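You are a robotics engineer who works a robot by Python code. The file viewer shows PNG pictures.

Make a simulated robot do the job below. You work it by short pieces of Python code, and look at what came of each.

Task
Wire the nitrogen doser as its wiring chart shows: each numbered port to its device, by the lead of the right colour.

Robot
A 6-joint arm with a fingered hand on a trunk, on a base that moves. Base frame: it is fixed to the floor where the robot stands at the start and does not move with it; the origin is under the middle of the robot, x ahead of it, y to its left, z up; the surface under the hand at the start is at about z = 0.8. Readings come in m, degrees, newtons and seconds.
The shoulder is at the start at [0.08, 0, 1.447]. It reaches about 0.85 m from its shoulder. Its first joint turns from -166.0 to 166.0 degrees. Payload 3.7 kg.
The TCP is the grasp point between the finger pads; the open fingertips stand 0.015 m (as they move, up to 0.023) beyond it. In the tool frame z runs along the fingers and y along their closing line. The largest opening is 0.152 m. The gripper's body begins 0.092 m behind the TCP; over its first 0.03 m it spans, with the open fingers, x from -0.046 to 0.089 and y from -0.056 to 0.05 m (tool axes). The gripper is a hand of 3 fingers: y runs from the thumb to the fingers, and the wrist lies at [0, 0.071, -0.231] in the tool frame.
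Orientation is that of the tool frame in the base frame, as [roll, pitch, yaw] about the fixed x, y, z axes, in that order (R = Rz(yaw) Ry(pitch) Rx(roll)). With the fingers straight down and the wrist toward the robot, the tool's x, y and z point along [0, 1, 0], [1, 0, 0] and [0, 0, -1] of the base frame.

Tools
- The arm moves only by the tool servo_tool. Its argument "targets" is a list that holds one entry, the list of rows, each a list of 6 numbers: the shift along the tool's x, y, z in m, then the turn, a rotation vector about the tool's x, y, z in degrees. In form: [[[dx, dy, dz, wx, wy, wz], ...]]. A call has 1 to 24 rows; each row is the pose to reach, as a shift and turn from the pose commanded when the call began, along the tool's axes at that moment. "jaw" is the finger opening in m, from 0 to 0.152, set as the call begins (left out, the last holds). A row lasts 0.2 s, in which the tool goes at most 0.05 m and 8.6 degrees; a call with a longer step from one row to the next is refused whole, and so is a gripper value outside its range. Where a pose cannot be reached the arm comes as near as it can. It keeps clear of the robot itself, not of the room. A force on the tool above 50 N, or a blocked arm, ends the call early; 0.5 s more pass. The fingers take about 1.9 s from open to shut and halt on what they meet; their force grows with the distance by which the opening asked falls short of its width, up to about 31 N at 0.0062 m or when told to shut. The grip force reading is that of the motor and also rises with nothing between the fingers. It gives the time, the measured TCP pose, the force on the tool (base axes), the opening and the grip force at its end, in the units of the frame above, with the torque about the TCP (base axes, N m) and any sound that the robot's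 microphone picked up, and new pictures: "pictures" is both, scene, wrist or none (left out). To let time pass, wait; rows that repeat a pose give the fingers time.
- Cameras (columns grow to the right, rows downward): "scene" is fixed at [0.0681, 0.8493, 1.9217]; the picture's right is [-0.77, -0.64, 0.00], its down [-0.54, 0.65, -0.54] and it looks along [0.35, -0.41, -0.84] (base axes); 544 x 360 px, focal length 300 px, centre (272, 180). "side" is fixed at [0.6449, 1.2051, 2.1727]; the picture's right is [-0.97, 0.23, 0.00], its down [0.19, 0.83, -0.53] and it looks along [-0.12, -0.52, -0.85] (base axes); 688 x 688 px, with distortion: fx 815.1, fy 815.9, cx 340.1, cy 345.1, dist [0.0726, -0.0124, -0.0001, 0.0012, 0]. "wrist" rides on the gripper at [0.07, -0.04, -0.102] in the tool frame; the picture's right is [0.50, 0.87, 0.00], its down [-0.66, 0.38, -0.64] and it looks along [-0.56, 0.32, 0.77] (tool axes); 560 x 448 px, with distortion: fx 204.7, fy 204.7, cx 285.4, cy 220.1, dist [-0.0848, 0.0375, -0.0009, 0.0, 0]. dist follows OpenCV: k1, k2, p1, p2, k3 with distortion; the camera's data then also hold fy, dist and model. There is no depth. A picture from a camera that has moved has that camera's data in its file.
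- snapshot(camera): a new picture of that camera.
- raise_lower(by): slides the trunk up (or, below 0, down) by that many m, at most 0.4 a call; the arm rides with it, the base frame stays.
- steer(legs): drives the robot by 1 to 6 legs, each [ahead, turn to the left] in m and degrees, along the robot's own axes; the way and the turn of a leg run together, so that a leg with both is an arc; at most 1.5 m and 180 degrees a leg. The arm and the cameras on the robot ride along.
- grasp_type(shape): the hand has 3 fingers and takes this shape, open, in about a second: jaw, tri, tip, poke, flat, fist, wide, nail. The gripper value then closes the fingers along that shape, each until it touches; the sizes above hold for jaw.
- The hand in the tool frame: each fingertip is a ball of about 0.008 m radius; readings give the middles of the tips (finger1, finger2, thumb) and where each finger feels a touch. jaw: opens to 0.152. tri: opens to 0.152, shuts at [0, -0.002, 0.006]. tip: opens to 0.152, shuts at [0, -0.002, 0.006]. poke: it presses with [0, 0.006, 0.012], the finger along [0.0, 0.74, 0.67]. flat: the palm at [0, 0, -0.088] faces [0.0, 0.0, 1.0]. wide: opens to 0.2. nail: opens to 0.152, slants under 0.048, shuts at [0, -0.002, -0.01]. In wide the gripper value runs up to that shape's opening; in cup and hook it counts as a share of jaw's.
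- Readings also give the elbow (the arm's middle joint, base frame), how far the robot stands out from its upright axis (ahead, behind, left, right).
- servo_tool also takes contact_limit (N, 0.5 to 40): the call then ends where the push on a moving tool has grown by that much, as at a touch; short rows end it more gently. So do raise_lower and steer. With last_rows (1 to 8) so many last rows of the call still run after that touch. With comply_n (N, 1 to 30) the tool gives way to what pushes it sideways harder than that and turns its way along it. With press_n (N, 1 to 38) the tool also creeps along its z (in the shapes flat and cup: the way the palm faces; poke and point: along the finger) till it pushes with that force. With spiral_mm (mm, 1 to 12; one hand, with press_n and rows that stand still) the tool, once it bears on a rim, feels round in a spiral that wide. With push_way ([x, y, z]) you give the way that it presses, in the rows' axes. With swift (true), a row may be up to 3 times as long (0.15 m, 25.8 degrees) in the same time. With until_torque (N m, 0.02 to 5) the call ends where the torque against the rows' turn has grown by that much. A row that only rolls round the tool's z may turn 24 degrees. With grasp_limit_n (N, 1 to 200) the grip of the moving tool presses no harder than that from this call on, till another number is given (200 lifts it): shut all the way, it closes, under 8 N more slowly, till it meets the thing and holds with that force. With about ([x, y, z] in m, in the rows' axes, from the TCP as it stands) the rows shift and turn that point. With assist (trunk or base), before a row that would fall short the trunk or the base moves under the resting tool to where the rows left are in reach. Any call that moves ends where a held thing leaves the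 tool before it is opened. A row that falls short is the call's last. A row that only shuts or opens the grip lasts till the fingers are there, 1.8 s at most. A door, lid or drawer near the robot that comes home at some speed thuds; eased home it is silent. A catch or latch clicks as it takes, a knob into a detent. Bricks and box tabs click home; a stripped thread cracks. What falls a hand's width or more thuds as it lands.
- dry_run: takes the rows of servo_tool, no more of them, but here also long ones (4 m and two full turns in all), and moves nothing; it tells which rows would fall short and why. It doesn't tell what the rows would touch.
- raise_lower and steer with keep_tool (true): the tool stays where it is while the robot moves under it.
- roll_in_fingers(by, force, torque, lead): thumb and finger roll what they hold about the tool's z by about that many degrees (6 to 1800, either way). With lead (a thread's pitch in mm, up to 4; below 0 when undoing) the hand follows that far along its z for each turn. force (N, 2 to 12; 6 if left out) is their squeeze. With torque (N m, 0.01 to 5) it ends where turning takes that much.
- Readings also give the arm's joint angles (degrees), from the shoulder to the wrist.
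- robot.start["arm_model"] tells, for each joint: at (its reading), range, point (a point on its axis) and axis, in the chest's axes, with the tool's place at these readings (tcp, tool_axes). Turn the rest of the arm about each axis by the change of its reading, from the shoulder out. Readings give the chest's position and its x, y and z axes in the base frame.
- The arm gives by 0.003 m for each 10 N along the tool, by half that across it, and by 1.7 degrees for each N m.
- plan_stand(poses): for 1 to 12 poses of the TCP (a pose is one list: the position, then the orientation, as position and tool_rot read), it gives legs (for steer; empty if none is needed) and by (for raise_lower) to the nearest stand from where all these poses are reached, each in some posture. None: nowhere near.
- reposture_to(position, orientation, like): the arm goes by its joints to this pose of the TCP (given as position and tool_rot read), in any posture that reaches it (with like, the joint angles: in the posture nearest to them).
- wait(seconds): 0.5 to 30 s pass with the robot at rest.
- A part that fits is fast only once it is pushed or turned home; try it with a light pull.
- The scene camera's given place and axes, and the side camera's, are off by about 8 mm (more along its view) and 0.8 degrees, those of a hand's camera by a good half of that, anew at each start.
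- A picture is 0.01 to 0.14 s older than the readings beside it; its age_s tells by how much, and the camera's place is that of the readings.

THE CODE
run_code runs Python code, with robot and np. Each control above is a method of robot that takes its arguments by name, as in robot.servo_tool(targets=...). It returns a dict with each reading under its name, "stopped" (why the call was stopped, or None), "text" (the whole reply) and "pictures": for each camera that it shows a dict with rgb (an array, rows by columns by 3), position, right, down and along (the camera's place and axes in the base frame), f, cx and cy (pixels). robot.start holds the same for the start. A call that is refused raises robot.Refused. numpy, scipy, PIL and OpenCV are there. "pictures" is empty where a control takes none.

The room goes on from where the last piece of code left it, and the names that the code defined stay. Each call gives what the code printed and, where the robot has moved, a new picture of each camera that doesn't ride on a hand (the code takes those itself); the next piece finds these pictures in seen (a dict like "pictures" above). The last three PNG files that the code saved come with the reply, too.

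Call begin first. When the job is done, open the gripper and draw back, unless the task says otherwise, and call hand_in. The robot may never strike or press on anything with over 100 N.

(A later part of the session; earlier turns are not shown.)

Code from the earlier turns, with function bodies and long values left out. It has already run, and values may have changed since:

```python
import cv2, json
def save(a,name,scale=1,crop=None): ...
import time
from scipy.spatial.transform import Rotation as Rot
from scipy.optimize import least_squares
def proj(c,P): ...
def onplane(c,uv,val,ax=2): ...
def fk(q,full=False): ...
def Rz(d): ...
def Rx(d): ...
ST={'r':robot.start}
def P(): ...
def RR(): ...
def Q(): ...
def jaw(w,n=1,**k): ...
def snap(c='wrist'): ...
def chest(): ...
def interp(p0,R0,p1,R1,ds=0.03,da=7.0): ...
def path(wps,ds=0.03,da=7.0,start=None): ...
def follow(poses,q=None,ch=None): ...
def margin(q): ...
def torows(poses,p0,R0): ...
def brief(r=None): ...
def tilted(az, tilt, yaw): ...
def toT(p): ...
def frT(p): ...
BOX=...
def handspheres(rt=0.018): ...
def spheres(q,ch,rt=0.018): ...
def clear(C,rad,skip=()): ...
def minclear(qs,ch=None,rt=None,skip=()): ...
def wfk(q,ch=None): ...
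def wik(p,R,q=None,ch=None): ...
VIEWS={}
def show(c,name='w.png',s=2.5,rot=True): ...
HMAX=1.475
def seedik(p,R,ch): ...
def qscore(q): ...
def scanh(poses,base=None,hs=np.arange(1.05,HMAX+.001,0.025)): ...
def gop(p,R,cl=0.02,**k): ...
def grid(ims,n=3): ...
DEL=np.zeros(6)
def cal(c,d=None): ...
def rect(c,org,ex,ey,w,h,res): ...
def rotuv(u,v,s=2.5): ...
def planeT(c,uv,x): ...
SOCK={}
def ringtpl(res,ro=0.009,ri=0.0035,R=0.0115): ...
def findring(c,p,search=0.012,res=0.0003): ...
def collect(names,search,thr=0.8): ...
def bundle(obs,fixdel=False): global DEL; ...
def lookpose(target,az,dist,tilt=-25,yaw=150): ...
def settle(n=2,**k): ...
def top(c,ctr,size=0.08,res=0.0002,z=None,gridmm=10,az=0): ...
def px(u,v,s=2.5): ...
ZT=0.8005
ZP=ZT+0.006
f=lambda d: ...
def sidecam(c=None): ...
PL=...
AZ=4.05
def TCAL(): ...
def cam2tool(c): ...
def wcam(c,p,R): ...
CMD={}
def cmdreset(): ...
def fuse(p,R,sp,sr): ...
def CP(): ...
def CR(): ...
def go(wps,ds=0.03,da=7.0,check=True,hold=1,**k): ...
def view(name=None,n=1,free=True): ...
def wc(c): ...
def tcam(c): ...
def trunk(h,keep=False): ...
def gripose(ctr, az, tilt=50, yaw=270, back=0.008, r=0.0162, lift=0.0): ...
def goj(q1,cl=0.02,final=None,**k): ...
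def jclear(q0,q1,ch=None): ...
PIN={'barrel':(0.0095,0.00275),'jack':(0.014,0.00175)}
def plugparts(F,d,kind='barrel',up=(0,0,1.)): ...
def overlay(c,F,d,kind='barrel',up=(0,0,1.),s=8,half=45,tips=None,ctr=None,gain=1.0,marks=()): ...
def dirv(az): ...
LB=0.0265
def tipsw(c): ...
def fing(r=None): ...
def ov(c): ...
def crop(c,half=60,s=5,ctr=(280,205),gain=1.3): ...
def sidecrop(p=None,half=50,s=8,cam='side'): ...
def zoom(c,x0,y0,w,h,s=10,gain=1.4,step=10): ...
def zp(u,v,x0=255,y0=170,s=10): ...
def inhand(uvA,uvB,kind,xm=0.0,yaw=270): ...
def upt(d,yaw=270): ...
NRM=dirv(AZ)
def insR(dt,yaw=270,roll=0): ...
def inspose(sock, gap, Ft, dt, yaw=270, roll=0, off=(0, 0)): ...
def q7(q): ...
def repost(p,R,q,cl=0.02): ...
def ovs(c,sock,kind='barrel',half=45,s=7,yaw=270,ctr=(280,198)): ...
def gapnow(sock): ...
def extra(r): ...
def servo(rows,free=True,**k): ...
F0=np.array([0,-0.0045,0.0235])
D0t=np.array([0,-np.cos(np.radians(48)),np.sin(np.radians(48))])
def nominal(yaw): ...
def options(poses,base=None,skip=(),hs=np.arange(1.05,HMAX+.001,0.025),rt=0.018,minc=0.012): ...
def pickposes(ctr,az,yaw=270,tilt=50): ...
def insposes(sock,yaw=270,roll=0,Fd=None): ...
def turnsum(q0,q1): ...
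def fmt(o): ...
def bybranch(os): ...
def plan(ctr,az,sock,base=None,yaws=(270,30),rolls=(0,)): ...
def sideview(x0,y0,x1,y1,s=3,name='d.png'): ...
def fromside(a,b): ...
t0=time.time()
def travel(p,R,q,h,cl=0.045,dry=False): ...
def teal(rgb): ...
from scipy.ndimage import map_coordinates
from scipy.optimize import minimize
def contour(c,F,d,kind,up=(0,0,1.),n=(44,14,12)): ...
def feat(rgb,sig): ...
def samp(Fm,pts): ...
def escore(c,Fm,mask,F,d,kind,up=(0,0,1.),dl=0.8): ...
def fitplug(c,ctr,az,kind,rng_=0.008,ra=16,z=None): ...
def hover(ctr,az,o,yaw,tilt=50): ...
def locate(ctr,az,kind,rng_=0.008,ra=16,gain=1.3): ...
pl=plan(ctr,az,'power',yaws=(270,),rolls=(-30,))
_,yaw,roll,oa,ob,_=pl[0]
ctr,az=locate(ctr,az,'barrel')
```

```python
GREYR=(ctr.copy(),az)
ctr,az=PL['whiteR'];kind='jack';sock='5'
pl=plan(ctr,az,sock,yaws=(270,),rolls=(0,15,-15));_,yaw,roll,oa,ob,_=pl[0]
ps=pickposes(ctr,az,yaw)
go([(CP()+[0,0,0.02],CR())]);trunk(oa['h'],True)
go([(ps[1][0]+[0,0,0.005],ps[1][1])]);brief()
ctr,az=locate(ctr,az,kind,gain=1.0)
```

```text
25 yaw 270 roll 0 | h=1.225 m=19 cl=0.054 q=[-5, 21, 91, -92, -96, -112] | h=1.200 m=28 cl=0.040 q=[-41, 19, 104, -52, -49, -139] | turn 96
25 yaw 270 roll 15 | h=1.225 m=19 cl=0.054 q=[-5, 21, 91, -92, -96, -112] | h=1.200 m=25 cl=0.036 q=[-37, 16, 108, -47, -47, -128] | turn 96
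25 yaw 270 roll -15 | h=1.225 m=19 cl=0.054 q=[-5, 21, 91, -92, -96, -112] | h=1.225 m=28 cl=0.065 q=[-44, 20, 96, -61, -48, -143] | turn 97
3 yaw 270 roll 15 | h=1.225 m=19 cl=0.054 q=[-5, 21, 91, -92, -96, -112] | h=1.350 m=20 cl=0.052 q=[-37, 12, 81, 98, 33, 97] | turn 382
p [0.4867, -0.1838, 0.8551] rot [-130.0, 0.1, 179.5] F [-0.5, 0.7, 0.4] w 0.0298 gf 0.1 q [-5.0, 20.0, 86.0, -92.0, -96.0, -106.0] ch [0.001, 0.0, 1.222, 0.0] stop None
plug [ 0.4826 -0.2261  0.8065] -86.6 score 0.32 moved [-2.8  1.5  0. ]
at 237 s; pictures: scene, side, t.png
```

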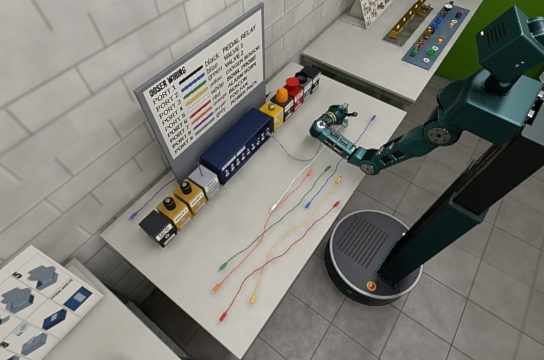

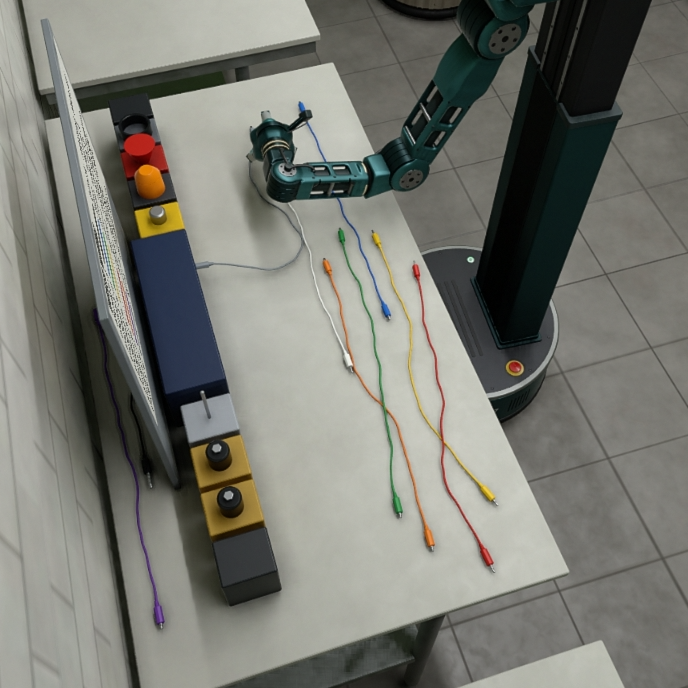

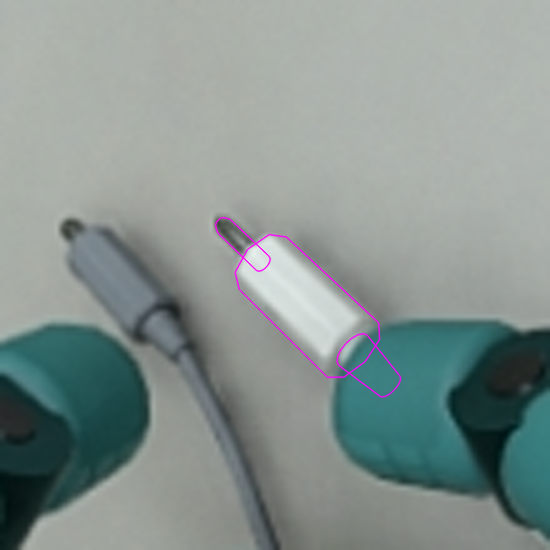

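```python
def touch(vec,limit=2.5,ds=0.0008):
    p0,R0,v0,w0=CP(),CR(),CMD['v'],CMD['w'];vec=np.array(vec,float);u=vec/np.linalg.norm(vec)
    n=min(24,max(2,int(np.ceil(np.linalg.norm(vec)/ds))))
    r=servo([np.r_[R0.T@vec*k/n,0,0,0] for k in range(1,n+1)],free=False,contact_limit=limit)
    if r['stopped']: CMD.update(p=p0+u*((P()-p0)@u),R=R0,v=v0+0.4e-3**2,w=w0)
    return bool(r['stopped'])
def grasp(ctr,az,yaw=270,tilt=50,back=0.007,w0=0.027,force=25,lift=0.06):
    p,R=gripose(ctr,az,tilt,yaw,back=back)
    go([(p+[0,0,0.022]-dirv(az)*0.004,R)],ds=0.012,jaw=w0,grasp_limit_n=10)
    go([(p+[0,0,0.008],R)],ds=0.005)
    a=touch([0,0,-0.012]);z1=P()[2]
    jaw(0.0155,3,free=False);fing()
    b=touch([0,0,-0.005],2.0,0.0006);z2=P()[2]
    go([(CP()+[0,0,-0.0015],CR())],ds=0.0004,hold=3,free=False,check=False,jaw=0.0,grasp_limit_n=10);fing()
    jaw(0.0,4,free=False,grasp_limit_n=force);fing();print('touches',a,z1,b,z2,'nominal',round(p[2],4))
    c0=view(None,1,False)
    go([(CP()+[0,0,0.01],CR())],ds=0.003,free=False);cmdreset()
    go([(CP()+[0,0,lift-0.01],CR())],ds=0.01);c=view('inhand',2);fing()
    return c0,c
c0,c=grasp(ctr,az)
save(np.hstack([zoom(c0,245,160,90,90,7),zoom(c,245,160,90,90,7)]),'t.png')
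```

```text
w 0.0154 gf 0.1 r [15.3 16.  16.4] z [5.5 6.4 5.6] F [0.12, -0.01, 0.5] {}
w 0.0064 gf 10.5 r [11.  14.5  2.9] z [7.  6.  3.8] F [0.18, -0.19, 2.42] {'touch': [[0.0051, 0.0073, 0.0064], [-0.0073, 0.0079, 0.0072], [-0.0005, 0.0026, 0.0066]]}
w 0.0063 gf 24.5 r [10.4 13.1  2.1] z [5.2 5.1 0.6] F [-0.26, -0.64, 4.34] {'touch': [[0.0057, 0.0071, 0.0096], [-0.0065, 0.0085, 0.0088], [-0.0002, 0.0042, 0.0056]]}
touches True 0.8217 True 0.8187 nominal 0.8186
w 0.005 gf 17.6 r [ 9.4 12.5  2.5] z [4.5 4.5 0.9] F [0.26, 0.9, -0.42] {'touch': [[0.0033, 0.0058, 0.0083], [-0.0062, 0.009, 0.011], None]}
at 252 s; pictures: scene, side, t.png
```

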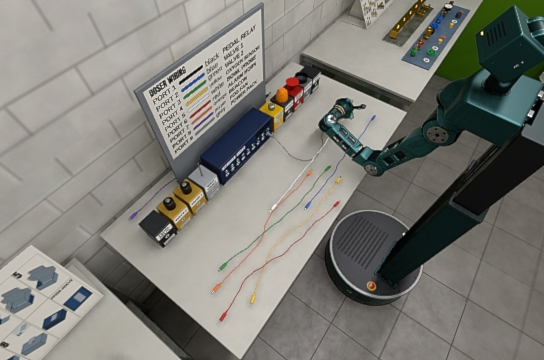

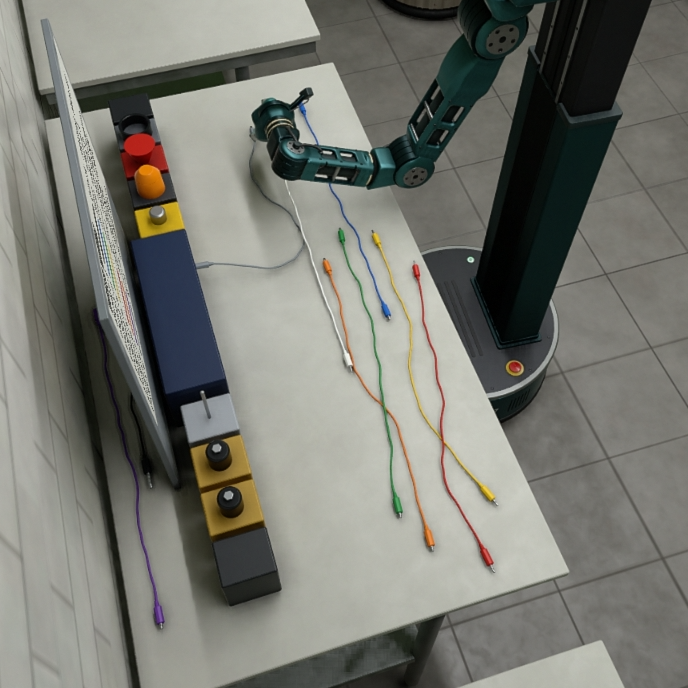

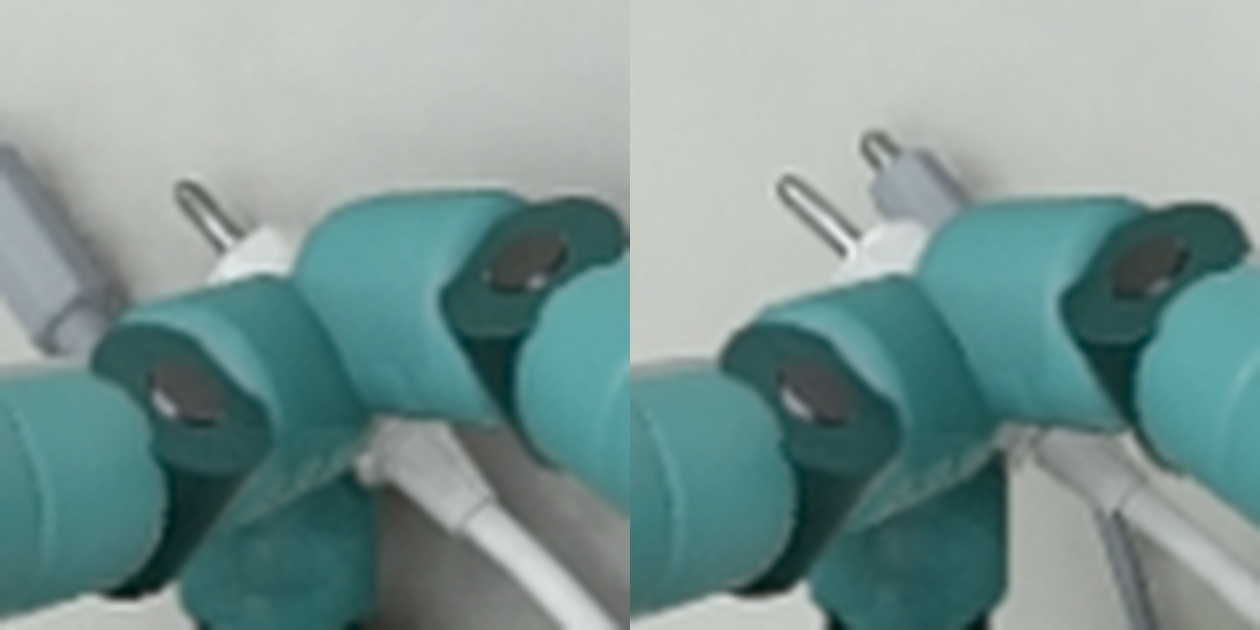

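```python
ims=[]
for i in range(2):
    c=view('inhand',8);fing();ims.append(zoom(c,245,160,90,90,7))
save(np.hstack(ims),'t.png')
Ft,dt=inhand(zp(162,188,245,160,7),zp(500,497,245,160,7),'jack',-0.0014)
Ft0,dt0=inhand(zp(189,195,245,160,7),zp(475,518,245,160,7),'jack',-0.0004)
```

```text
w 0.005 gf 17.5 r [ 9.4 12.5  2.5] z [4.5 4.5 0.9] F [0.13, 0.54, -0.14] {'touch': [[0.0038, 0.0049, 0.0074], [-0.0058, 0.0077, 0.0111], None]}
w 0.005 gf 17.7 r [ 9.4 12.5  2.5] z [4.5 4.5 0.9] F [0.09, 0.32, -0.22] {'touch': [[0.0035, 0.0043, 0.0081], [-0.006, 0.0078, 0.0114], None]}
F [-1.1 -4.2 23.3] tilt 32.9 yaw 0.5 res [0.2 0.2 0.3]
F [-1.2 -2.8 23.2] tilt 48.0 yaw -2.0 res [-0.4 -0.3 -1. ]
at 256 s; pictures: scene, side, t.png
```

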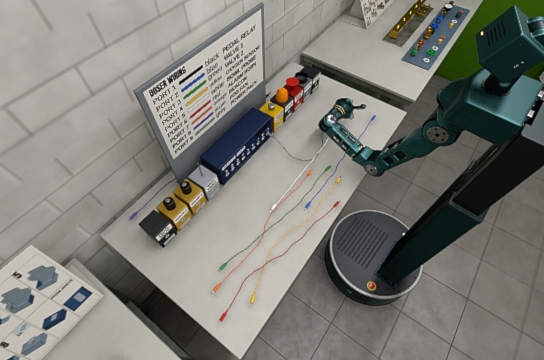

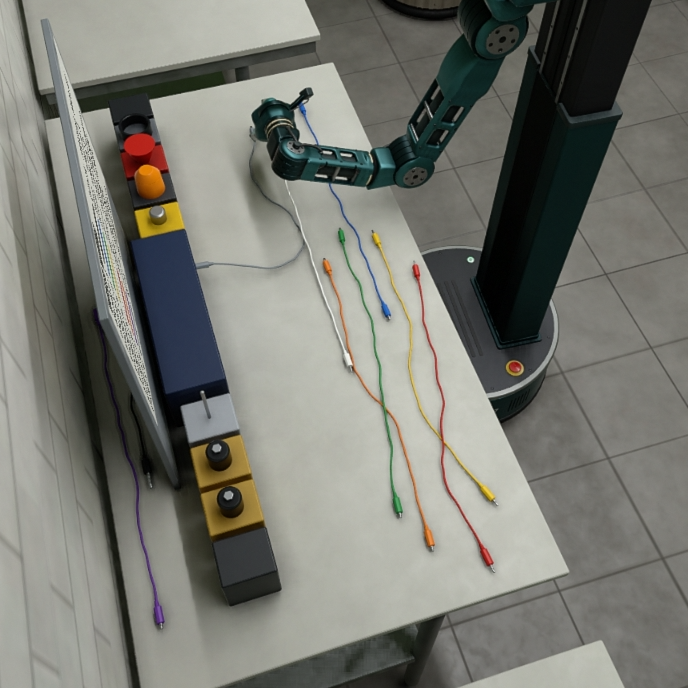

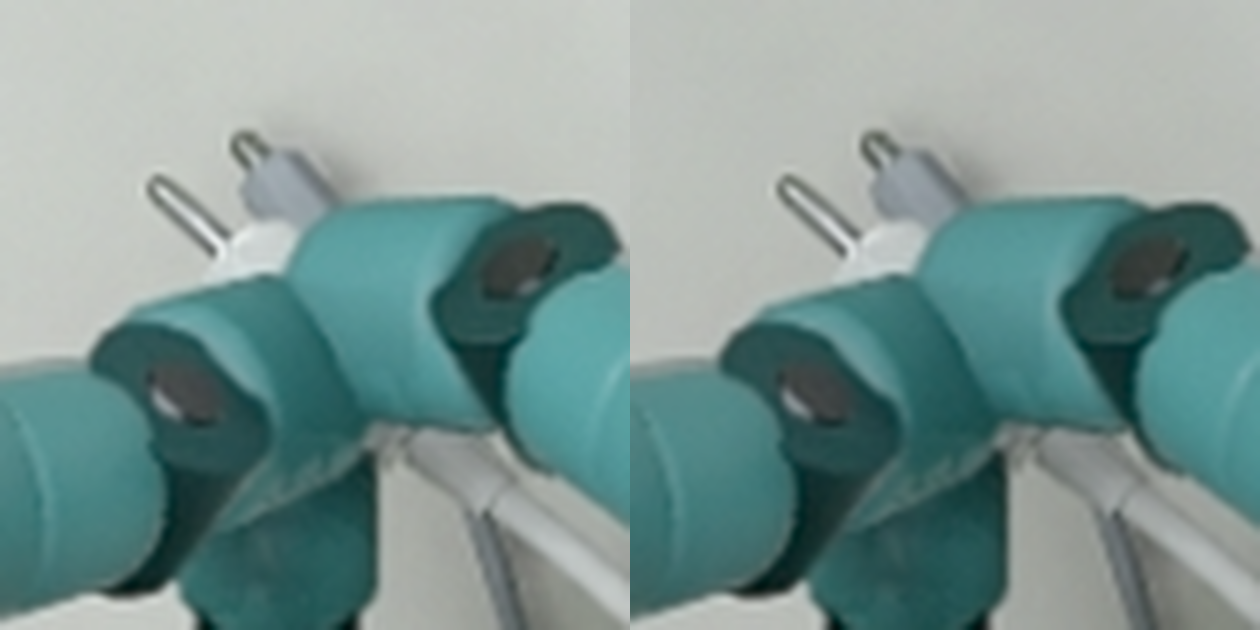

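```python
ctr=ctr+[-0.03,0.01,0]
p,R=gripose(ctr,az,back=0.007)
go([(p+[0,0,0.03],R),(p+[0,0,0.012],R)],ds=0.01);touch([0,0,-0.012],2);print(P())
jaw(0.027,4,free=False)
ps=pickposes(ctr,az);go([(CP()+[0,0,0.015],R),ps[1]],ds=0.01,jaw=0.03)
ctr,az=locate(ctr,az,kind,gain=1.0)
def grasp(ctr,az,yaw=270,tilt=50,back=0.007,w0=0.027,w1=0.02,force=10,lift=0.06):
    p,R=gripose(ctr,az,tilt,yaw,back=back)
    go([(p+[0,0,0.022]-dirv(az)*0.004,R)],ds=0.012,jaw=w0,grasp_limit_n=force)
    go([(p+[0,0,0.008],R)],ds=0.005)
    a=touch([0,0,-0.012]);z1=P()[2]
    jaw(w1,3,free=False)
    b=touch([0,0,-0.004],2.0,0.0007);z2=P()[2]
    jaw(0.014,4,free=False);fing()
    jaw(0.008,6,free=False,grasp_limit_n=force);fing();print('touches',a,z1,b,z2,'nominal',round(p[2],4))
    c0=view(None,1,False)
    go([(CP()+[0,0,0.01],CR())],ds=0.003,free=False);cmdreset()
    go([(CP()+[0,0,lift-0.01],CR())],ds=0.01);c=view('inhand',2);fing()
    return c0,c
```

```text
[ 0.4531 -0.2095  0.8215]
plug [ 0.4527 -0.2189  0.8065] -93.8 score 0.36 moved [ 0.1 -2.8  0. ]
at 265 s; pictures: scene, side, t.png
```

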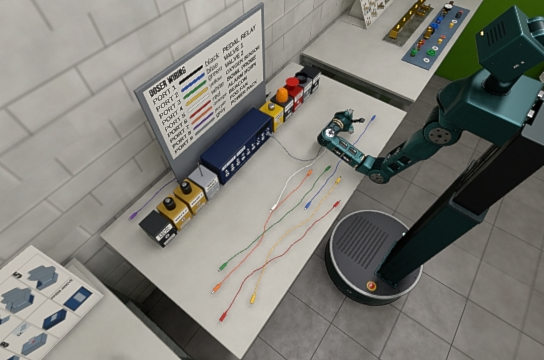

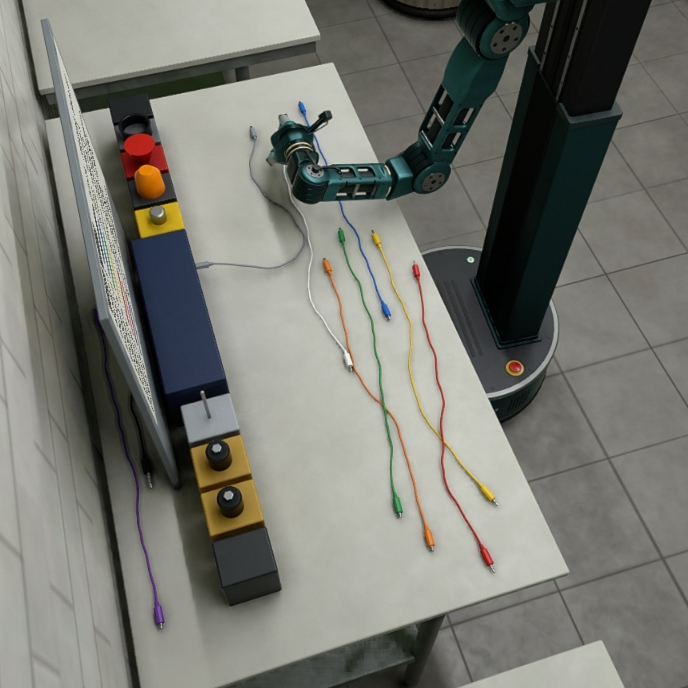

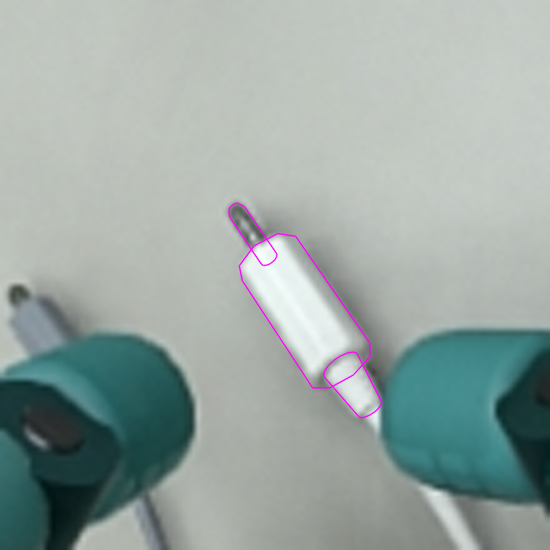

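```python
def Fd(x,yaw=270):
    # x: pinch-point (lateral, along, down) mm, tilt, yaw  in a frame tilted 50 deg
    t,y=np.radians(x[3]),np.radians(x[4]);d=np.array([np.sin(y),-np.cos(t)*np.cos(y),np.sin(t)*np.cos(y)])
    s,c_=np.sin(np.radians(50)),np.cos(np.radians(50))
    M=np.array([x[0],-c_*x[1]+s*x[2],s*x[1]+c_*x[2]])*1e-3;A=Rz(yaw-270)
    return A@(M+d*0.019),A@d
def touchx(yaw=270):
    t=ST['r'].get('touch') or []
    i=(0,1) if yaw==270 else (1,2)
    if len(t)<3 or t[i[0]] is None or t[i[1]] is None: return None
    return 1e3*(Rz(270-yaw)@(np.array(t[i[0]])+np.array(t[i[1]]))/2)[0]
def fithand(c,kind,x0=None,yaw=270,xm=None,wide=True):
    cc=tcam(c);mask=teal(c['rgb']).astype(np.float32);F1=feat(c['rgb'],1.0);F2=feat(c['rgb'],0.6)
    xm=touchx(yaw) if xm is None else xm;xm=0 if xm is None else xm
    x0=np.array([xm,2,13,48,0.]) if x0 is None else np.array(x0,float)
    def sc_(x,Fm,dl):
        F,d=Fd(x,yaw);pts,nr,w=contour(cc,F,d,kind,upt(d,yaw),n=(44,22,16));g=np.linalg.norm(samp(Fm,pts+nr*dl)-samp(Fm,pts-nr*dl),axis=1)
        w=w*(1-map_coordinates(mask,[pts[:,1],pts[:,0]],order=1,mode='nearest'))
        return (w*(np.tanh(g/0.4)-0.15)).sum()/25-0.01*((x[0]-xm)/0.6)**2-0.01*(x[4]/2.0)**2
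    ga=np.arange(-4,4.1,1.33) if wide else np.array([-1.,0,1]);gd=np.arange(-2,2.1,1.) if wide else np.array([-1.,0,1]);gt=np.arange(-9,9.1,3) if wide else np.array([-3.,0,3])
    L=sorted([(-sc_(x0+[0,a,b,t,0],F1,1.2),a,b,t) for a in ga for b in gd for t in gt]);best=None
    for l in L[:4]:
        xs=x0+[0,l[1],l[2],l[3],0];s=minimize(lambda x:-sc_(x,F2,0.8),xs,method='Nelder-Mead',options=dict(initial_simplex=xs+np.vstack([np.zeros(5),np.diag([.4,.7,.5,1.5,1.5])]),xatol=0.03,fatol=1e-4))
        if best is None or s.fun<best.fun:best=s
    print('inhand lat,along,down,tilt,yaw',best.x.round(1),'score',round(-best.fun,2),'xm',round(xm,1))
    return best.x
def ovh(c,x,kind,yaw=270,s=6,gain=1.4,sock=None,half=48):
    F,d=Fd(x,yaw);return overlay(wc(c),c['tcp']+c['R']@F,c['R']@d,kind,up=c['R']@upt(d,yaw),half=half,s=s,ctr=np.array([288,202]),gain=gain,marks=[SOCK[sock]] if sock else [])
c0,c=grasp(ctr,az)
X=fithand(c,kind);save(ovh(c,X,kind,gain=1.1),'t.png')
```

```text
w 0.0166 gf 9.9 r [12.  11.4  7.3] z [3.5 4.5 1.1] F [0.15, -0.22, 0.58] {'touch': [[0.0054, 0.0081, 0.0057], [-0.0051, 0.0074, 0.007], None]}
w 0.0162 gf 10.2 r [12.  11.4  7.3] z [3.5 4.5 2.4] F [-0.09, -0.09, 0.33] {'touch': [[0.0053, 0.0078, 0.0052], [-0.0056, 0.0078, 0.007], None]}
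touches True 0.8216 True 0.8196 nominal 0.8186
w 0.0162 gf 9.9 r [12.  11.4  7.3] z [3.5 4.5 2.4] F [-0.03, 0.44, 0.27] {'touch': [[0.0047, 0.0074, 0.0056], [-0.0054, 0.0081, 0.0073], None]}
inhand lat,along,down,tilt,yaw [-0.1  2.7 15.5 46.9  1.7] score 0.38 xm -0.4
at 286 s; pictures: scene, side, t.png
```

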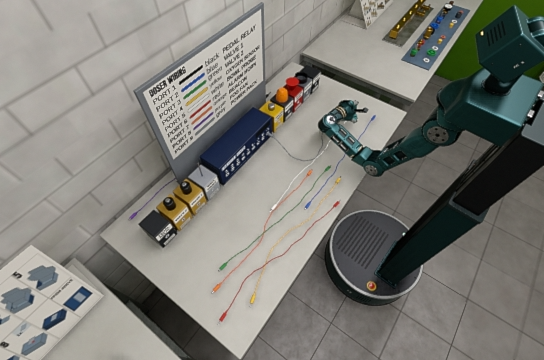

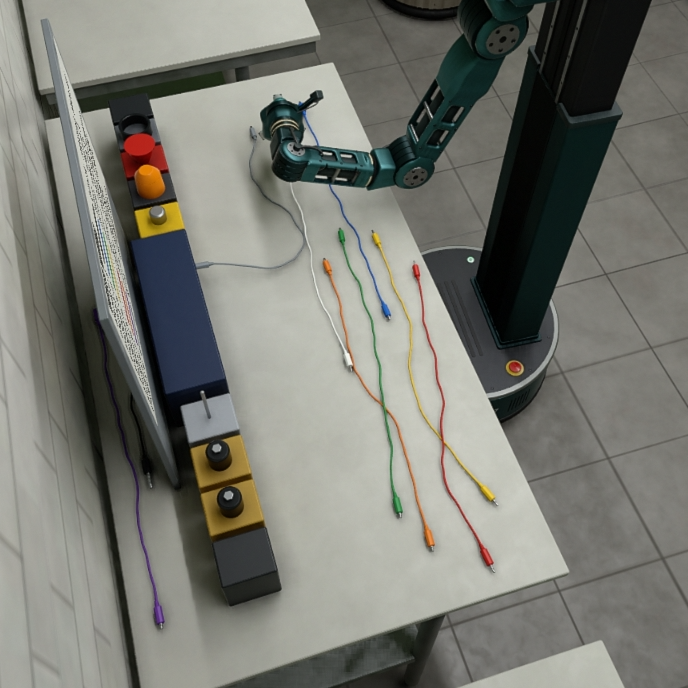

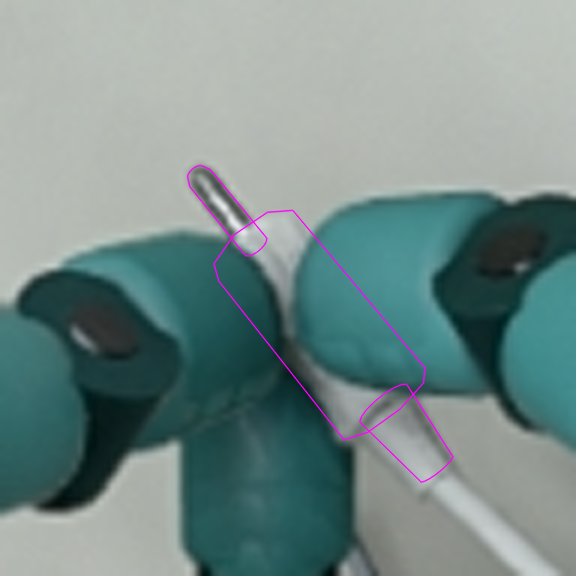

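```python
def Xfrom(F,d,yaw=270):
    A=Rz(270-yaw);F=A@F;d=A@d;M=(F-d*0.019)*1e3;s,c_=np.sin(np.radians(50)),np.cos(np.radians(50))
    return np.array([M[0],-c_*M[1]+s*M[2],s*M[1]+c_*M[2],np.degrees(np.arctan2(d[2],-d[1])),np.degrees(np.arcsin(d[0]))])
def manual(a,b,kind,s=6,half=48,xm=None):
    xm=touchx() if xm is None else xm
    X=Xfrom(*inhand(zp(*a,288-half,202-half,s),zp(*b,288-half,202-half,s),kind,(xm or 0)*1e-3));print(X.round(1));return X
X=manual((201,178),(433,477),kind)
def carry(sock,X,roll,ob,yaw=270,gap=0.03):
    F,d=Fd(X,yaw);ps=insposes(sock,yaw,roll,(F,d));ch=list(chest());ch[2]=ob['h']
    q=min(seedik(*ps[0],ch),key=lambda s:np.abs(s-ob['q0']).max())
    if np.abs(q-ob['q0']).max()>40: raise RuntimeError('branch')
    travel(*ps[0],q,ob['h']);fing()
    go([inspose(sock,0.06,F,d,yaw,roll)],ds=0.015);view()
    go([inspose(sock,gap,F,d,yaw,roll)],ds=0.01);c=view('pre',2);fing();return c
c=carry(sock,X,roll,ob);brief()
X2=fithand(c,kind,X,wide=False)
save(np.hstack([ovh(c,X,kind,sock=sock),ovh(c,X2,kind,sock=sock)]),'t.png')
```

```text
F [ 0.7 -3.1 25. ] tilt 47.6 yaw 2.6 res [0.6 0.4 1.3]
[-0.1  2.2 14.5 47.6  2.6]
w 0.0163 gf 9.9 r [12.  11.4  7.3] z [3.5 4.5 2.4] F [-0.3, -0.3, -0.3] {'touch': [[0.0044, 0.0079, 0.0057], [-0.0051, 0.0084, 0.0074], None]}
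w 0.0163 gf 10.3 r [12.  11.4  7.3] z [3.5 4.5 2.4] F [0.24, 0.29, -0.46] {'touch': [[0.0044, 0.0083, 0.0057], [-0.0044, 0.0077, 0.0064], None]}
p [0.6391, 0.2695, 0.8654] rot [-131.9, -0.2, -83.5] F [0.0, 0.0, 1.2] w 0.0163 gf 10.3 q [-36.0, 23.0, 90.0, -53.0, -38.0, -133.0] ch [-0.0, 0.0, 1.2, 0.0] stop None
inhand lat,along,down,tilt,yaw [ 0.   3.  12.8 51.3  0. ] score 0.43 xm 0.0
at 296 s; pictures: scene, side, t.png
```

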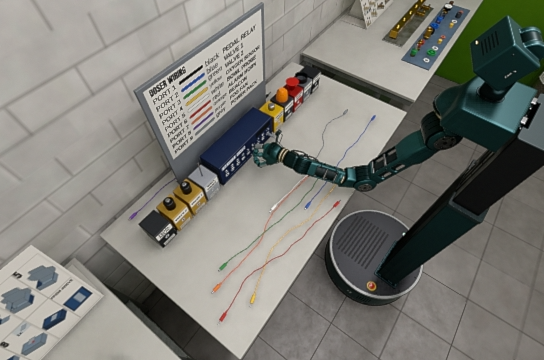

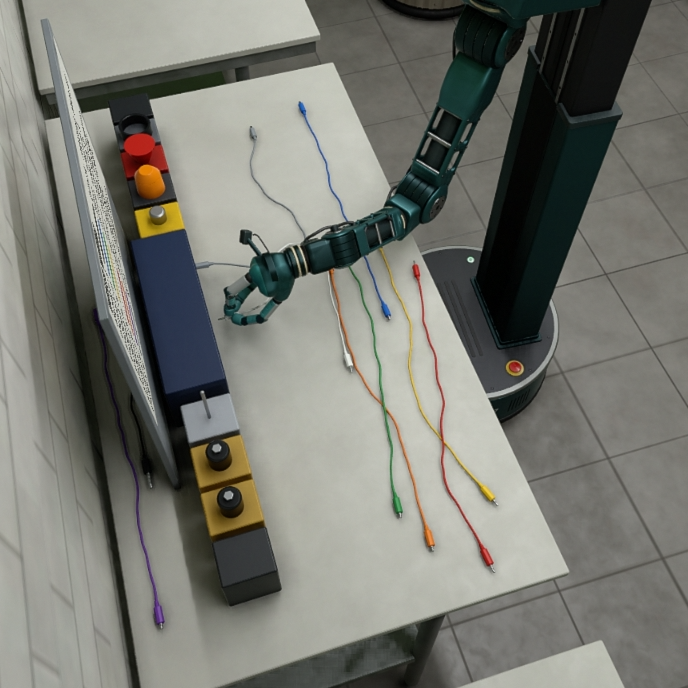

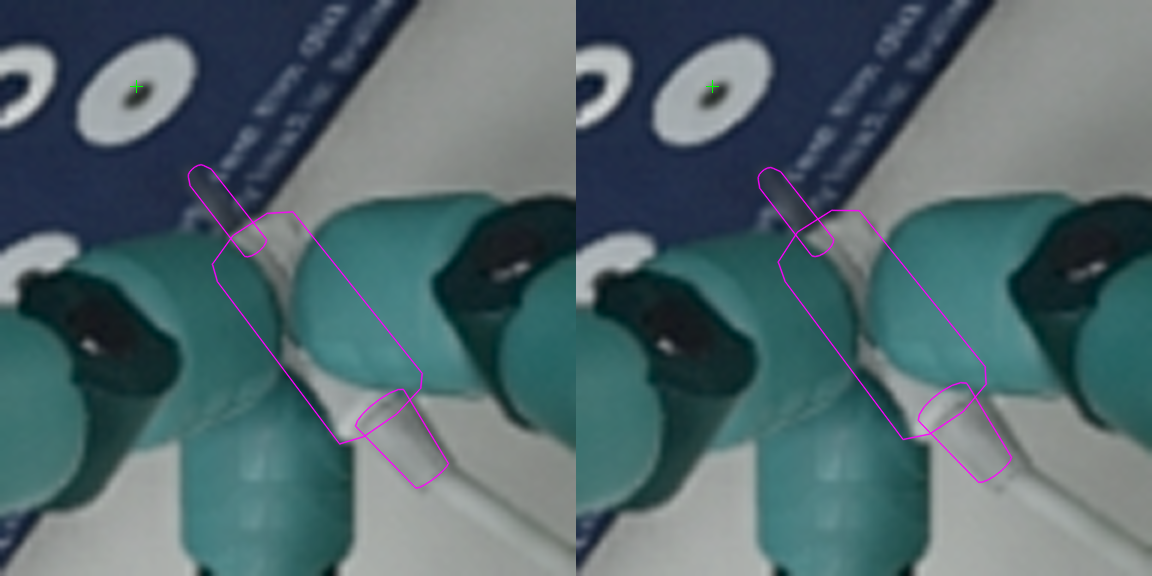

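```python
VIEWS['pre5']=c
DEVS=['oxy','beacon','horn','fan','power','probe','v1','v2','relay']
CALV=[v for v in VIEWS if v[0] in 'ac' and v!='chart']+['pre9','post9','post9b','pre5','gw','mid']
def collect2(names,search=0.005,thr=0.9,skip=()):
    obs=[]
    for vn in names:
        c=cal(VIEWS[vn]);m=teal(c['rgb'])
        for s,p in SOCK.items():
            d=p-c['position']
            if np.linalg.norm(d)>0.33 or d@c['along']<0.07 or d@NRM<0.25*np.linalg.norm(d): continue
            uv=proj(c,p)
            if not(15<uv[0]<545 and 15<uv[1]<433): continue
            q,sc_,im=findring(c,p,search)
            if sc_>thr: obs.append((vn,s,proj(c,q),sc_))
    return obs
def bundle2(obs):
    global DEL,AZ,NRM
    vs=sorted({o[0] for o in obs});nv=len(vs)
    def socks(x):
        az,x0,z0,y0,pitch=x[6:11];S={str(i+1):Rz(az)@[x0,y0-pitch*i,z0] for i in range(9)}
        for j,n in enumerate(DEVS): S[n]=Rz(az)@(np.array([x0,0,z0])+x[11+3*j:14+3*j])
        return S
    dv=np.concatenate([[0,toT(SOCK[n])[1],0] for n in DEVS])
    x0=np.r_[DEL,AZ,0.707,0.8487,toT(SOCK['1'])[1],0.036,dv,np.zeros(6*nv)]
    def f(x):
        S=socks(x);E=x[38:].reshape(nv,6);cs={v:cal(cal(VIEWS[v],E[i]),x[:6]) for i,v in enumerate(vs)}
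        r=np.concatenate([proj(cs[v],S[s])-uv for v,s,uv,_ in obs])/0.15
        return np.r_[r,x[:3]/0.005,x[3:6]/0.01,((x[11:38]-dv).reshape(9,3)/[0.0004,0.01,0.0003]).ravel(),(E/([5.5e-4]*3+[8e-4]*3)).ravel()]
    sc_=np.full(len(x0),1e-3);sc_[6]=0.1
    sol=least_squares(f,x0,loss='soft_l1',f_scale=2,x_scale=sc_)
    DEL=sol.x[:6];SOCK.update(socks(sol.x));sd_=np.sqrt(np.diag(np.linalg.inv(sol.jac.T@sol.jac)))
    print(len(obs),'rms px',0.15*np.sqrt((sol.fun[:2*len(obs)]**2).mean()),'view rms',np.sqrt((sol.fun[-6*nv:]**2).mean()),'del',DEL[:3],np.degrees(DEL[3:]),'row',sol.x[6:11],'sd',sd_[:11])
    return sol
obs=collect2(CALV);sol=bundle2(obs)
print({k:toT(v).round(4).tolist() for k,v in SOCK.items()})
print(TCAL()['position'])
q,s_,_=findring(wc(c),SOCK['5'],0.005);print(toT(q-SOCK['5']),s_)
```

```text
78 rms px 0.051249326539953406 view rms 0.7199020629973408 del [ 0.0007 -0.0031 -0.0058] [-0.1742  0.0854 -0.0086] row [4.0965 0.7063 0.8489 0.3676 0.036 ] sd [0.0003 0.0007 0.0008 0.001  0.0012 0.0006 0.0829 0.0008 0.0008 0.0013 0.0001]
{'1': [0.706, 0.3682, 0.8489], '2': [0.706, 0.3322, 0.8489], '3': [0.7061, 0.2962, 0.8489], '4': [0.7061, 0.2601, 0.8489], '5': [0.7061, 0.2241, 0.8489], '6': [0.7061, 0.1881, 0.8489], '7': [0.7062, 0.152, 0.8489], '8': [0.7062, 0.116, 0.8489], '9': [0.7062, 0.08, 0.8489], 'oxy': [0.7063, -0.011, 0.8488], 'beacon': [0.7066, -0.0964, 0.8488], 'horn': [0.7065, -0.1816, 0.8489], 'fan': [0.7065, -0.2673, 0.8488], 'power': [0.7065, -0.3526, 0.8488], 'probe': [0.7059, 0.4576, 0.8489], 'v1': [0.7059, 0.5426, 0.8489], 'v2': [0.7058, 0.6276, 0.8489], 'relay': [0.7057, 0.7126, 0.8489]}
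[ 0.0758 -0.0429 -0.1048]
[-0.      0.0002 -0.0006] 0.9520252
at 296 s; pictures: none, as the robot has not moved
```

```python
X=manual((202,179),(433,477),kind,xm=0.0)
def ringfix(c,sock):
    q,s_,_=findring(wc(c),SOCK[sock],0.005)
    if q is None or s_<0.85: print('ring not found',s_);return np.zeros(2)
    e=toT(q-SOCK[sock]);print('ring off',(e[1:]*1e3).round(1),round(s_,2));return e[1:]
def approach(sock,X,kind,roll,yaw=270,adj=(0,0)):
    F,d=Fd(X,yaw);L=PIN[kind][0]
    go([inspose(sock,L+0.011,F,d,yaw,roll,adj)],ds=0.005);c=view(None,2);off=ringfix(c,sock)+adj
    go([inspose(sock,L+0.004,F,d,yaw,roll,off)],ds=0.002,free=False)
    st=touch(NRM*0.008,2.2,0.0006);c=view(None,3,False)
    depth=L-toT(SOCK[sock]-(P()+CR()@F))[0];print('stopped',st,'pin depth mm',round(depth*1e3,1));fing()
    return c
c=approach(sock,X,kind,roll)
save(ovh(c,X,kind,sock=sock,gain=1.7,s=7),'t.png')
```

```text
F [ 1.1 -2.4 25.3] tilt 47.1 yaw 2.6 res [0.6 0.4 1.3]
[ 0.2  2.  15.4 47.1  2.6]
ring off [-0.2 -0.2] 0.95
stopped True pin depth mm 4.3
w 0.0163 gf 10.0 r [12.  11.4  7.3] z [3.5 4.5 2.4] F [-0.41, -0.46, -0.27] {'touch': [[0.006, 0.0078, 0.0075], [-0.0048, 0.0078, 0.0065], None]}
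at 307 s; pictures: scene, side, t.png
```

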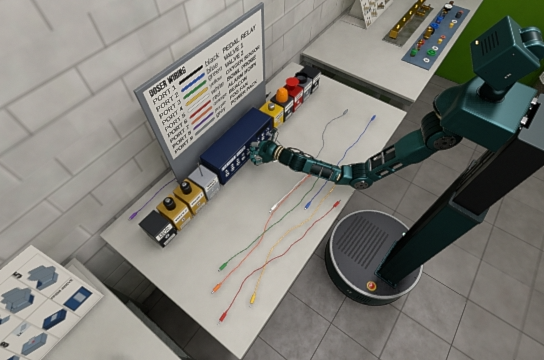

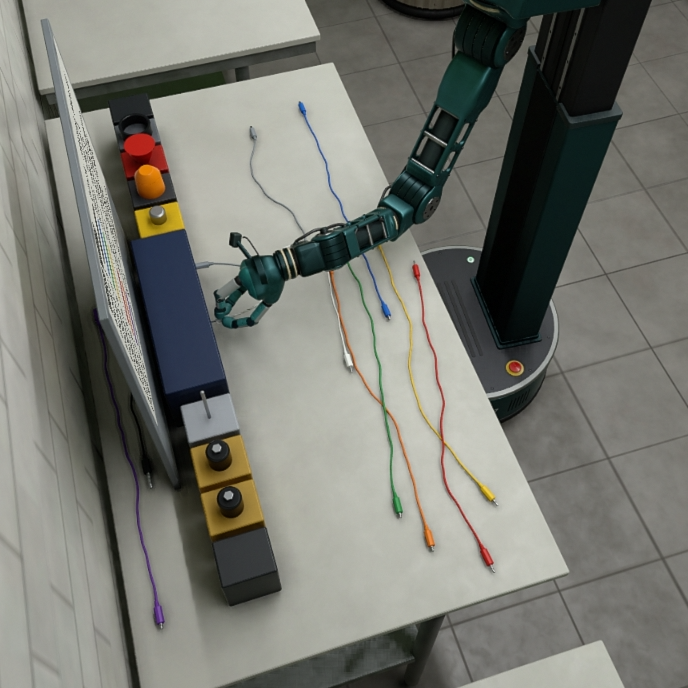

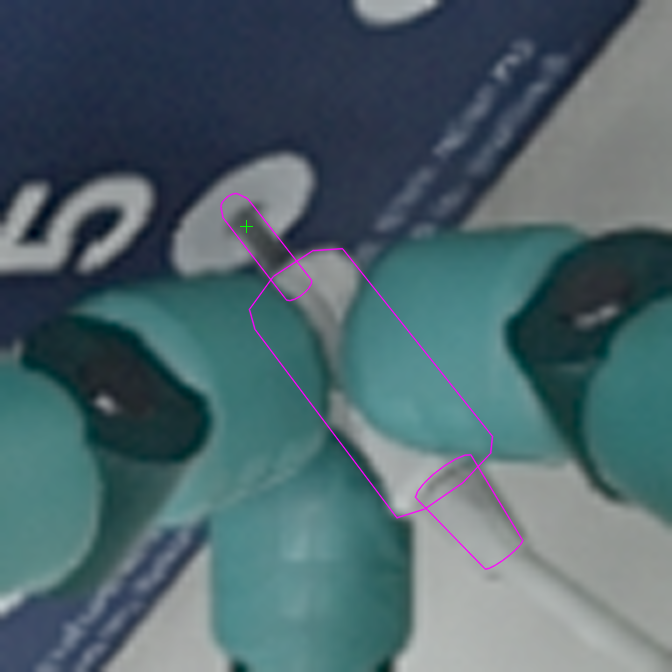

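```python
HEARD=[]
_servo=servo
def servo(rows,free=True,**k):
    r=_servo(rows,free,**k);HEARD.extend(l for l in r['text'].split('\n') if l.startswith('heard'));return r
def push(d,hold=3): 
    n=max(2,int(round(abs(d)/0.0005)));v=CR().T@NRM*d
    r=servo([np.r_[v*k/n,0,0,0] for k in range(1,n+1)]+[np.r_[v,0,0,0]]*hold,free=False)
    return toT(r.get('mean force',r['contact_force']))
def seat(sock,X,kind,yaw=270,grip=25,fmax=19,pre=4.0):
    HEARD.clear();log=[];xs=toT(SOCK[sock])[0];ims=[]
    def rec(F): log.append(f"{(xs-toT(P())[0])*1e3:.1f}:{-F[0]:.1f}({F[1]:.1f},{F[2]:.1f})")
    for i in range(10):
        F=push(0.001);rec(F)
        if -F[0]>pre or HEARD: break
    ims.append(ovh(view(None,1,False),X,kind,yaw,4,1.7,sock))
    jaw(0.0,4,free=False,grasp_limit_n=grip);fing();log.append('|')
    for i in range(22):
        if HEARD: break
        F=push(0.0015,2);rec(F)
        if -F[0]>fmax or xs-toT(P())[0]<0.0125 or np.hypot(F[1],F[2])>7: break
    ok=any('snap' in h for h in HEARD)
    if ok:
        log.append('snap')
        for i in range(2): F=push(0.001,2);rec(F)
    print(' '.join(log));fing();ims.append(ovh(view(None,1,False),X,kind,yaw,4,1.7,sock))
    return ok,ims
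ok,ims=seat(sock,X,kind);print(ok);save(np.hstack(ims),'t.png')
```

```text
w 0.0153 gf 25.4 r [12.  11.4  0.2] z [ 3.5  4.5 -3.1] F [-3.6, -0.85, -0.41] {'touch': [[0.0063, 0.0078, 0.01], [-0.0051, 0.0074, 0.0089], None]}
  >> ['heard: snap']
29.4:2.4(-0.2,-0.4) 29.4:2.9(-0.2,-0.9) 29.3:3.7(-0.6,0.2) 29.3:4.2(-0.6,0.1) | 27.6:3.5(-0.0,-0.9) 26.4:5.2(-0.2,-0.4) 24.8:8.0(-0.6,-0.9) 24.4:8.8(-1.0,-1.2) 24.0:9.5(-1.0,-0.8) 23.5:11.0(-0.8,-0.9) 19.7:9.0(-0.8,-0.3) snap 19.2:9.4(-1.5,-1.3) 18.8:11.2(-1.5,-1.8)
w 0.0152 gf 25.4 r [11.5 11.4  0.2] z [ 2.6  4.5 -3.1] F [-11.02, -2.29, -1.79] {'touch': [[0.006, 0.0085, 0.0083], [-0.0053, 0.0069, 0.0077], None]}
True
at 334 s; pictures: scene, side, t.png
```

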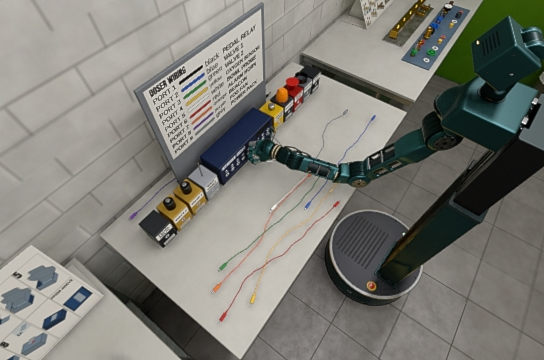

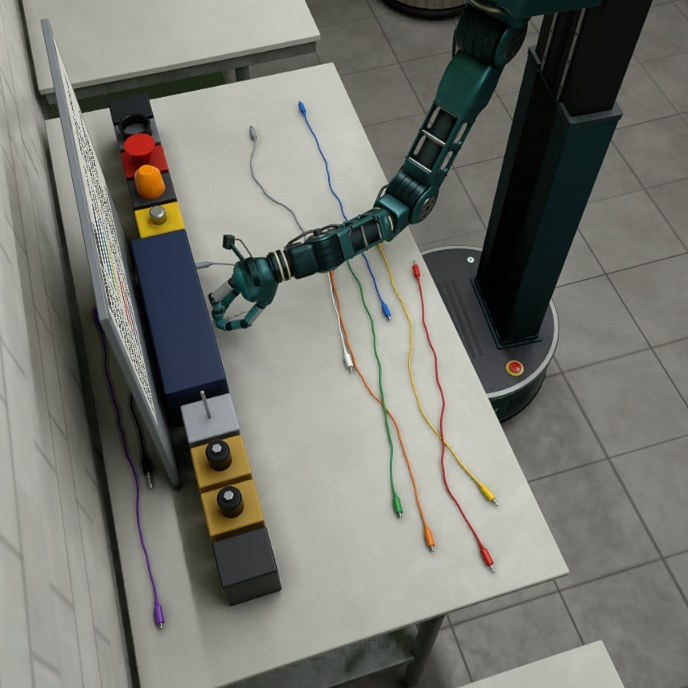

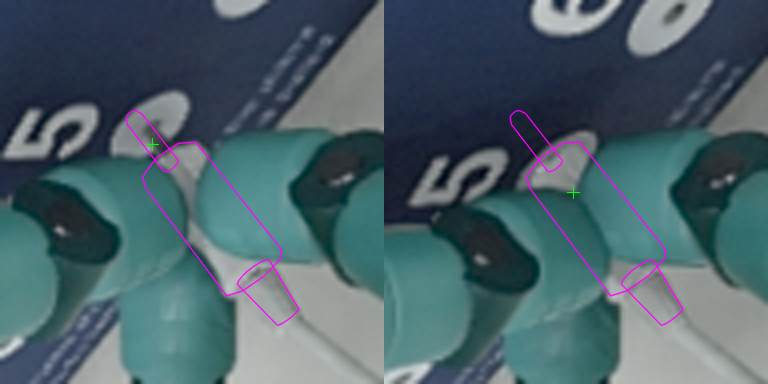

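```python
def release(sock,kind,firm=13.5,roll=0):
    xs=toT(SOCK[sock])[0];F=toT(ST['r'].get('mean force',ST['r']['contact_force']));log=[]
    for i in range(3):
        if -F[0]>firm: break
        F=push(0.001,2);log.append(f"{(xs-toT(P())[0])*1e3:.1f}:{-F[0]:.1f}")
    for i in range(7):
        if -F[0]<1.5: break
        F=push(-min(0.003,max(0.0008,0.0004*-F[0])),2)
    log.append(f'unloaded {F.round(1)}')
    jaw(0.0,4,free=False,grasp_limit_n=2)
    back=max(0.003,0.025-(xs-toT(P())[0]));F=push(-back,2);log.append(f'back {back*1e3:.0f} {F.round(1)}')
    go([(CP()-NRM*0.003,CR())],ds=0.001,hold=4,free=False,jaw=0.0165);print(' '.join(log));fing()
    up=Rz(AZ)@Rx(roll)@[0,0,1.]
    go([(CP()-NRM*0.008+up*0.02,CR())],ds=0.003,free=False);cmdreset()
    go([(CP()-NRM*0.022+[0,0,0.008]+frT([0,0.03,0]),CR())],ds=0.01,check=False)
    c=view('post'+sock,2);return overlay(wc(c),SOCK[sock],NRM,kind,half=40,s=6,gain=1.5,marks=[SOCK[sock]])
im=release(sock,kind);save(im,'t.png');brief()
```

```text
18.7:12.3 17.0:13.2 16.5:15.0 unloaded [-0.1 -0.2 -3.4] back 6 [1.1 0.8 0.9]
w 0.0162 gf 0.1 r [16.8 16.8 16.4] z [5.8 6.  6.5] F [-0.38, -0.01, 0.07] {}
p [0.628, 0.2998, 0.8943] rot [-132.7, -0.2, -83.5] F [-0.1, -0.2, 0.7] w 0.0162 gf 0.0 q [-40.0, 26.0, 91.0, -52.0, -44.0, -135.0] ch [-0.001, 0.0, 1.201, 0.0] stop None
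at 356 s; pictures: scene, side, t.png
```

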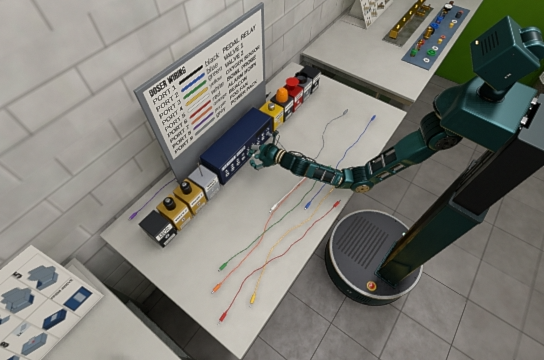

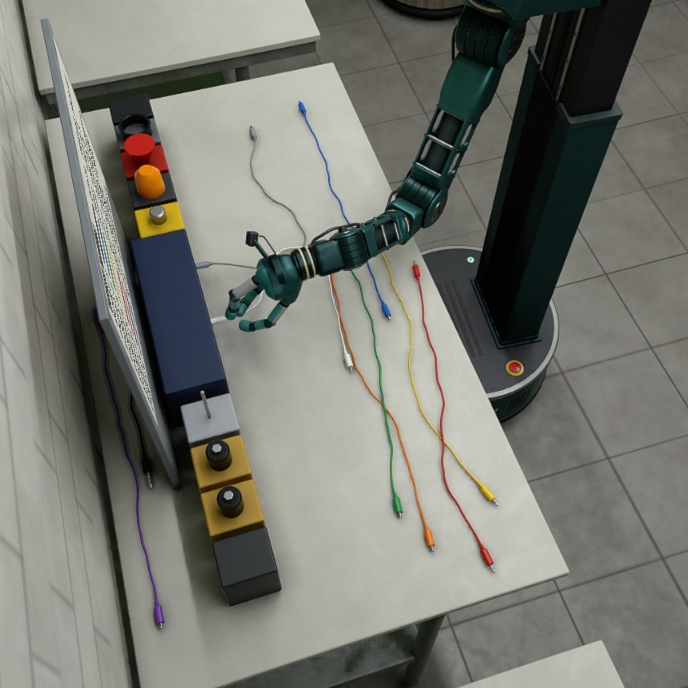

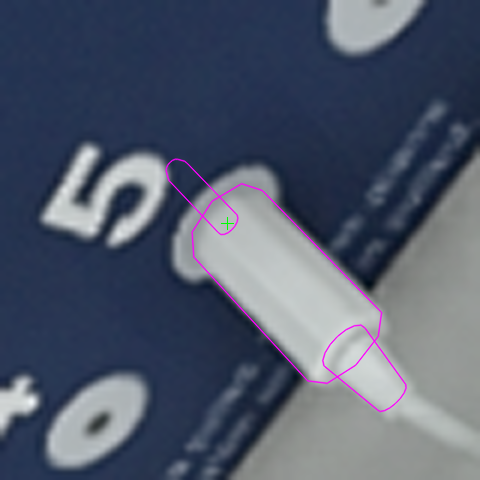

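```python
c9=cal(VIEWS['post9b']);q8,s8,_=findring(c9,SOCK['8'],0.005);print(toT(q8-SOCK['8']),s8)
save(overlay(c9,SOCK['9']+(q8-SOCK['8']),NRM,half=40,s=7,gain=1.6),'d.png')
ctr,az=GREYR;kind='barrel';sock='power'
pl=plan(ctr,az,sock,yaws=(270,),rolls=(-30,));_,yaw,roll,oa,ob,_=pl[0]
hover(ctr,az,oa,yaw);brief()
ctr,az=locate(ctr,az,kind)
```

```text
[ 0.      0.0013 -0.0014] 0.9715234
17 yaw 270 roll -30 | h=1.300 m=28 cl=0.054 q=[0, 21, 74, -90, -87, -95] | h=1.275 m=11 cl=0.068 q=[39, 22, 79, -104, 44, -102] | turn 96
16 yaw 270 roll -30 | h=1.300 m=28 cl=0.054 q=[0, 21, 74, -90, -87, -95] | h=1.200 m=29 cl=0.050 q=[39, 24, 92, 62, -49, 97] | turn 303
p [0.5094, -0.2249, 0.851] rot [-129.7, 0.1, -177.7] F [-1.3, 0.0, -0.4] w 0.03 gf 0.1 q [0.0, 22.0, 63.0, -90.0, -87.0, -86.0] ch [-0.0, -0.0, 1.301, 0.0] stop None
plug [ 0.5112 -0.2683  0.8065] -87.3 score 0.51 moved [-0.5  1.1  0. ]
at 363 s; pictures: scene, side, d.png, t.png
```

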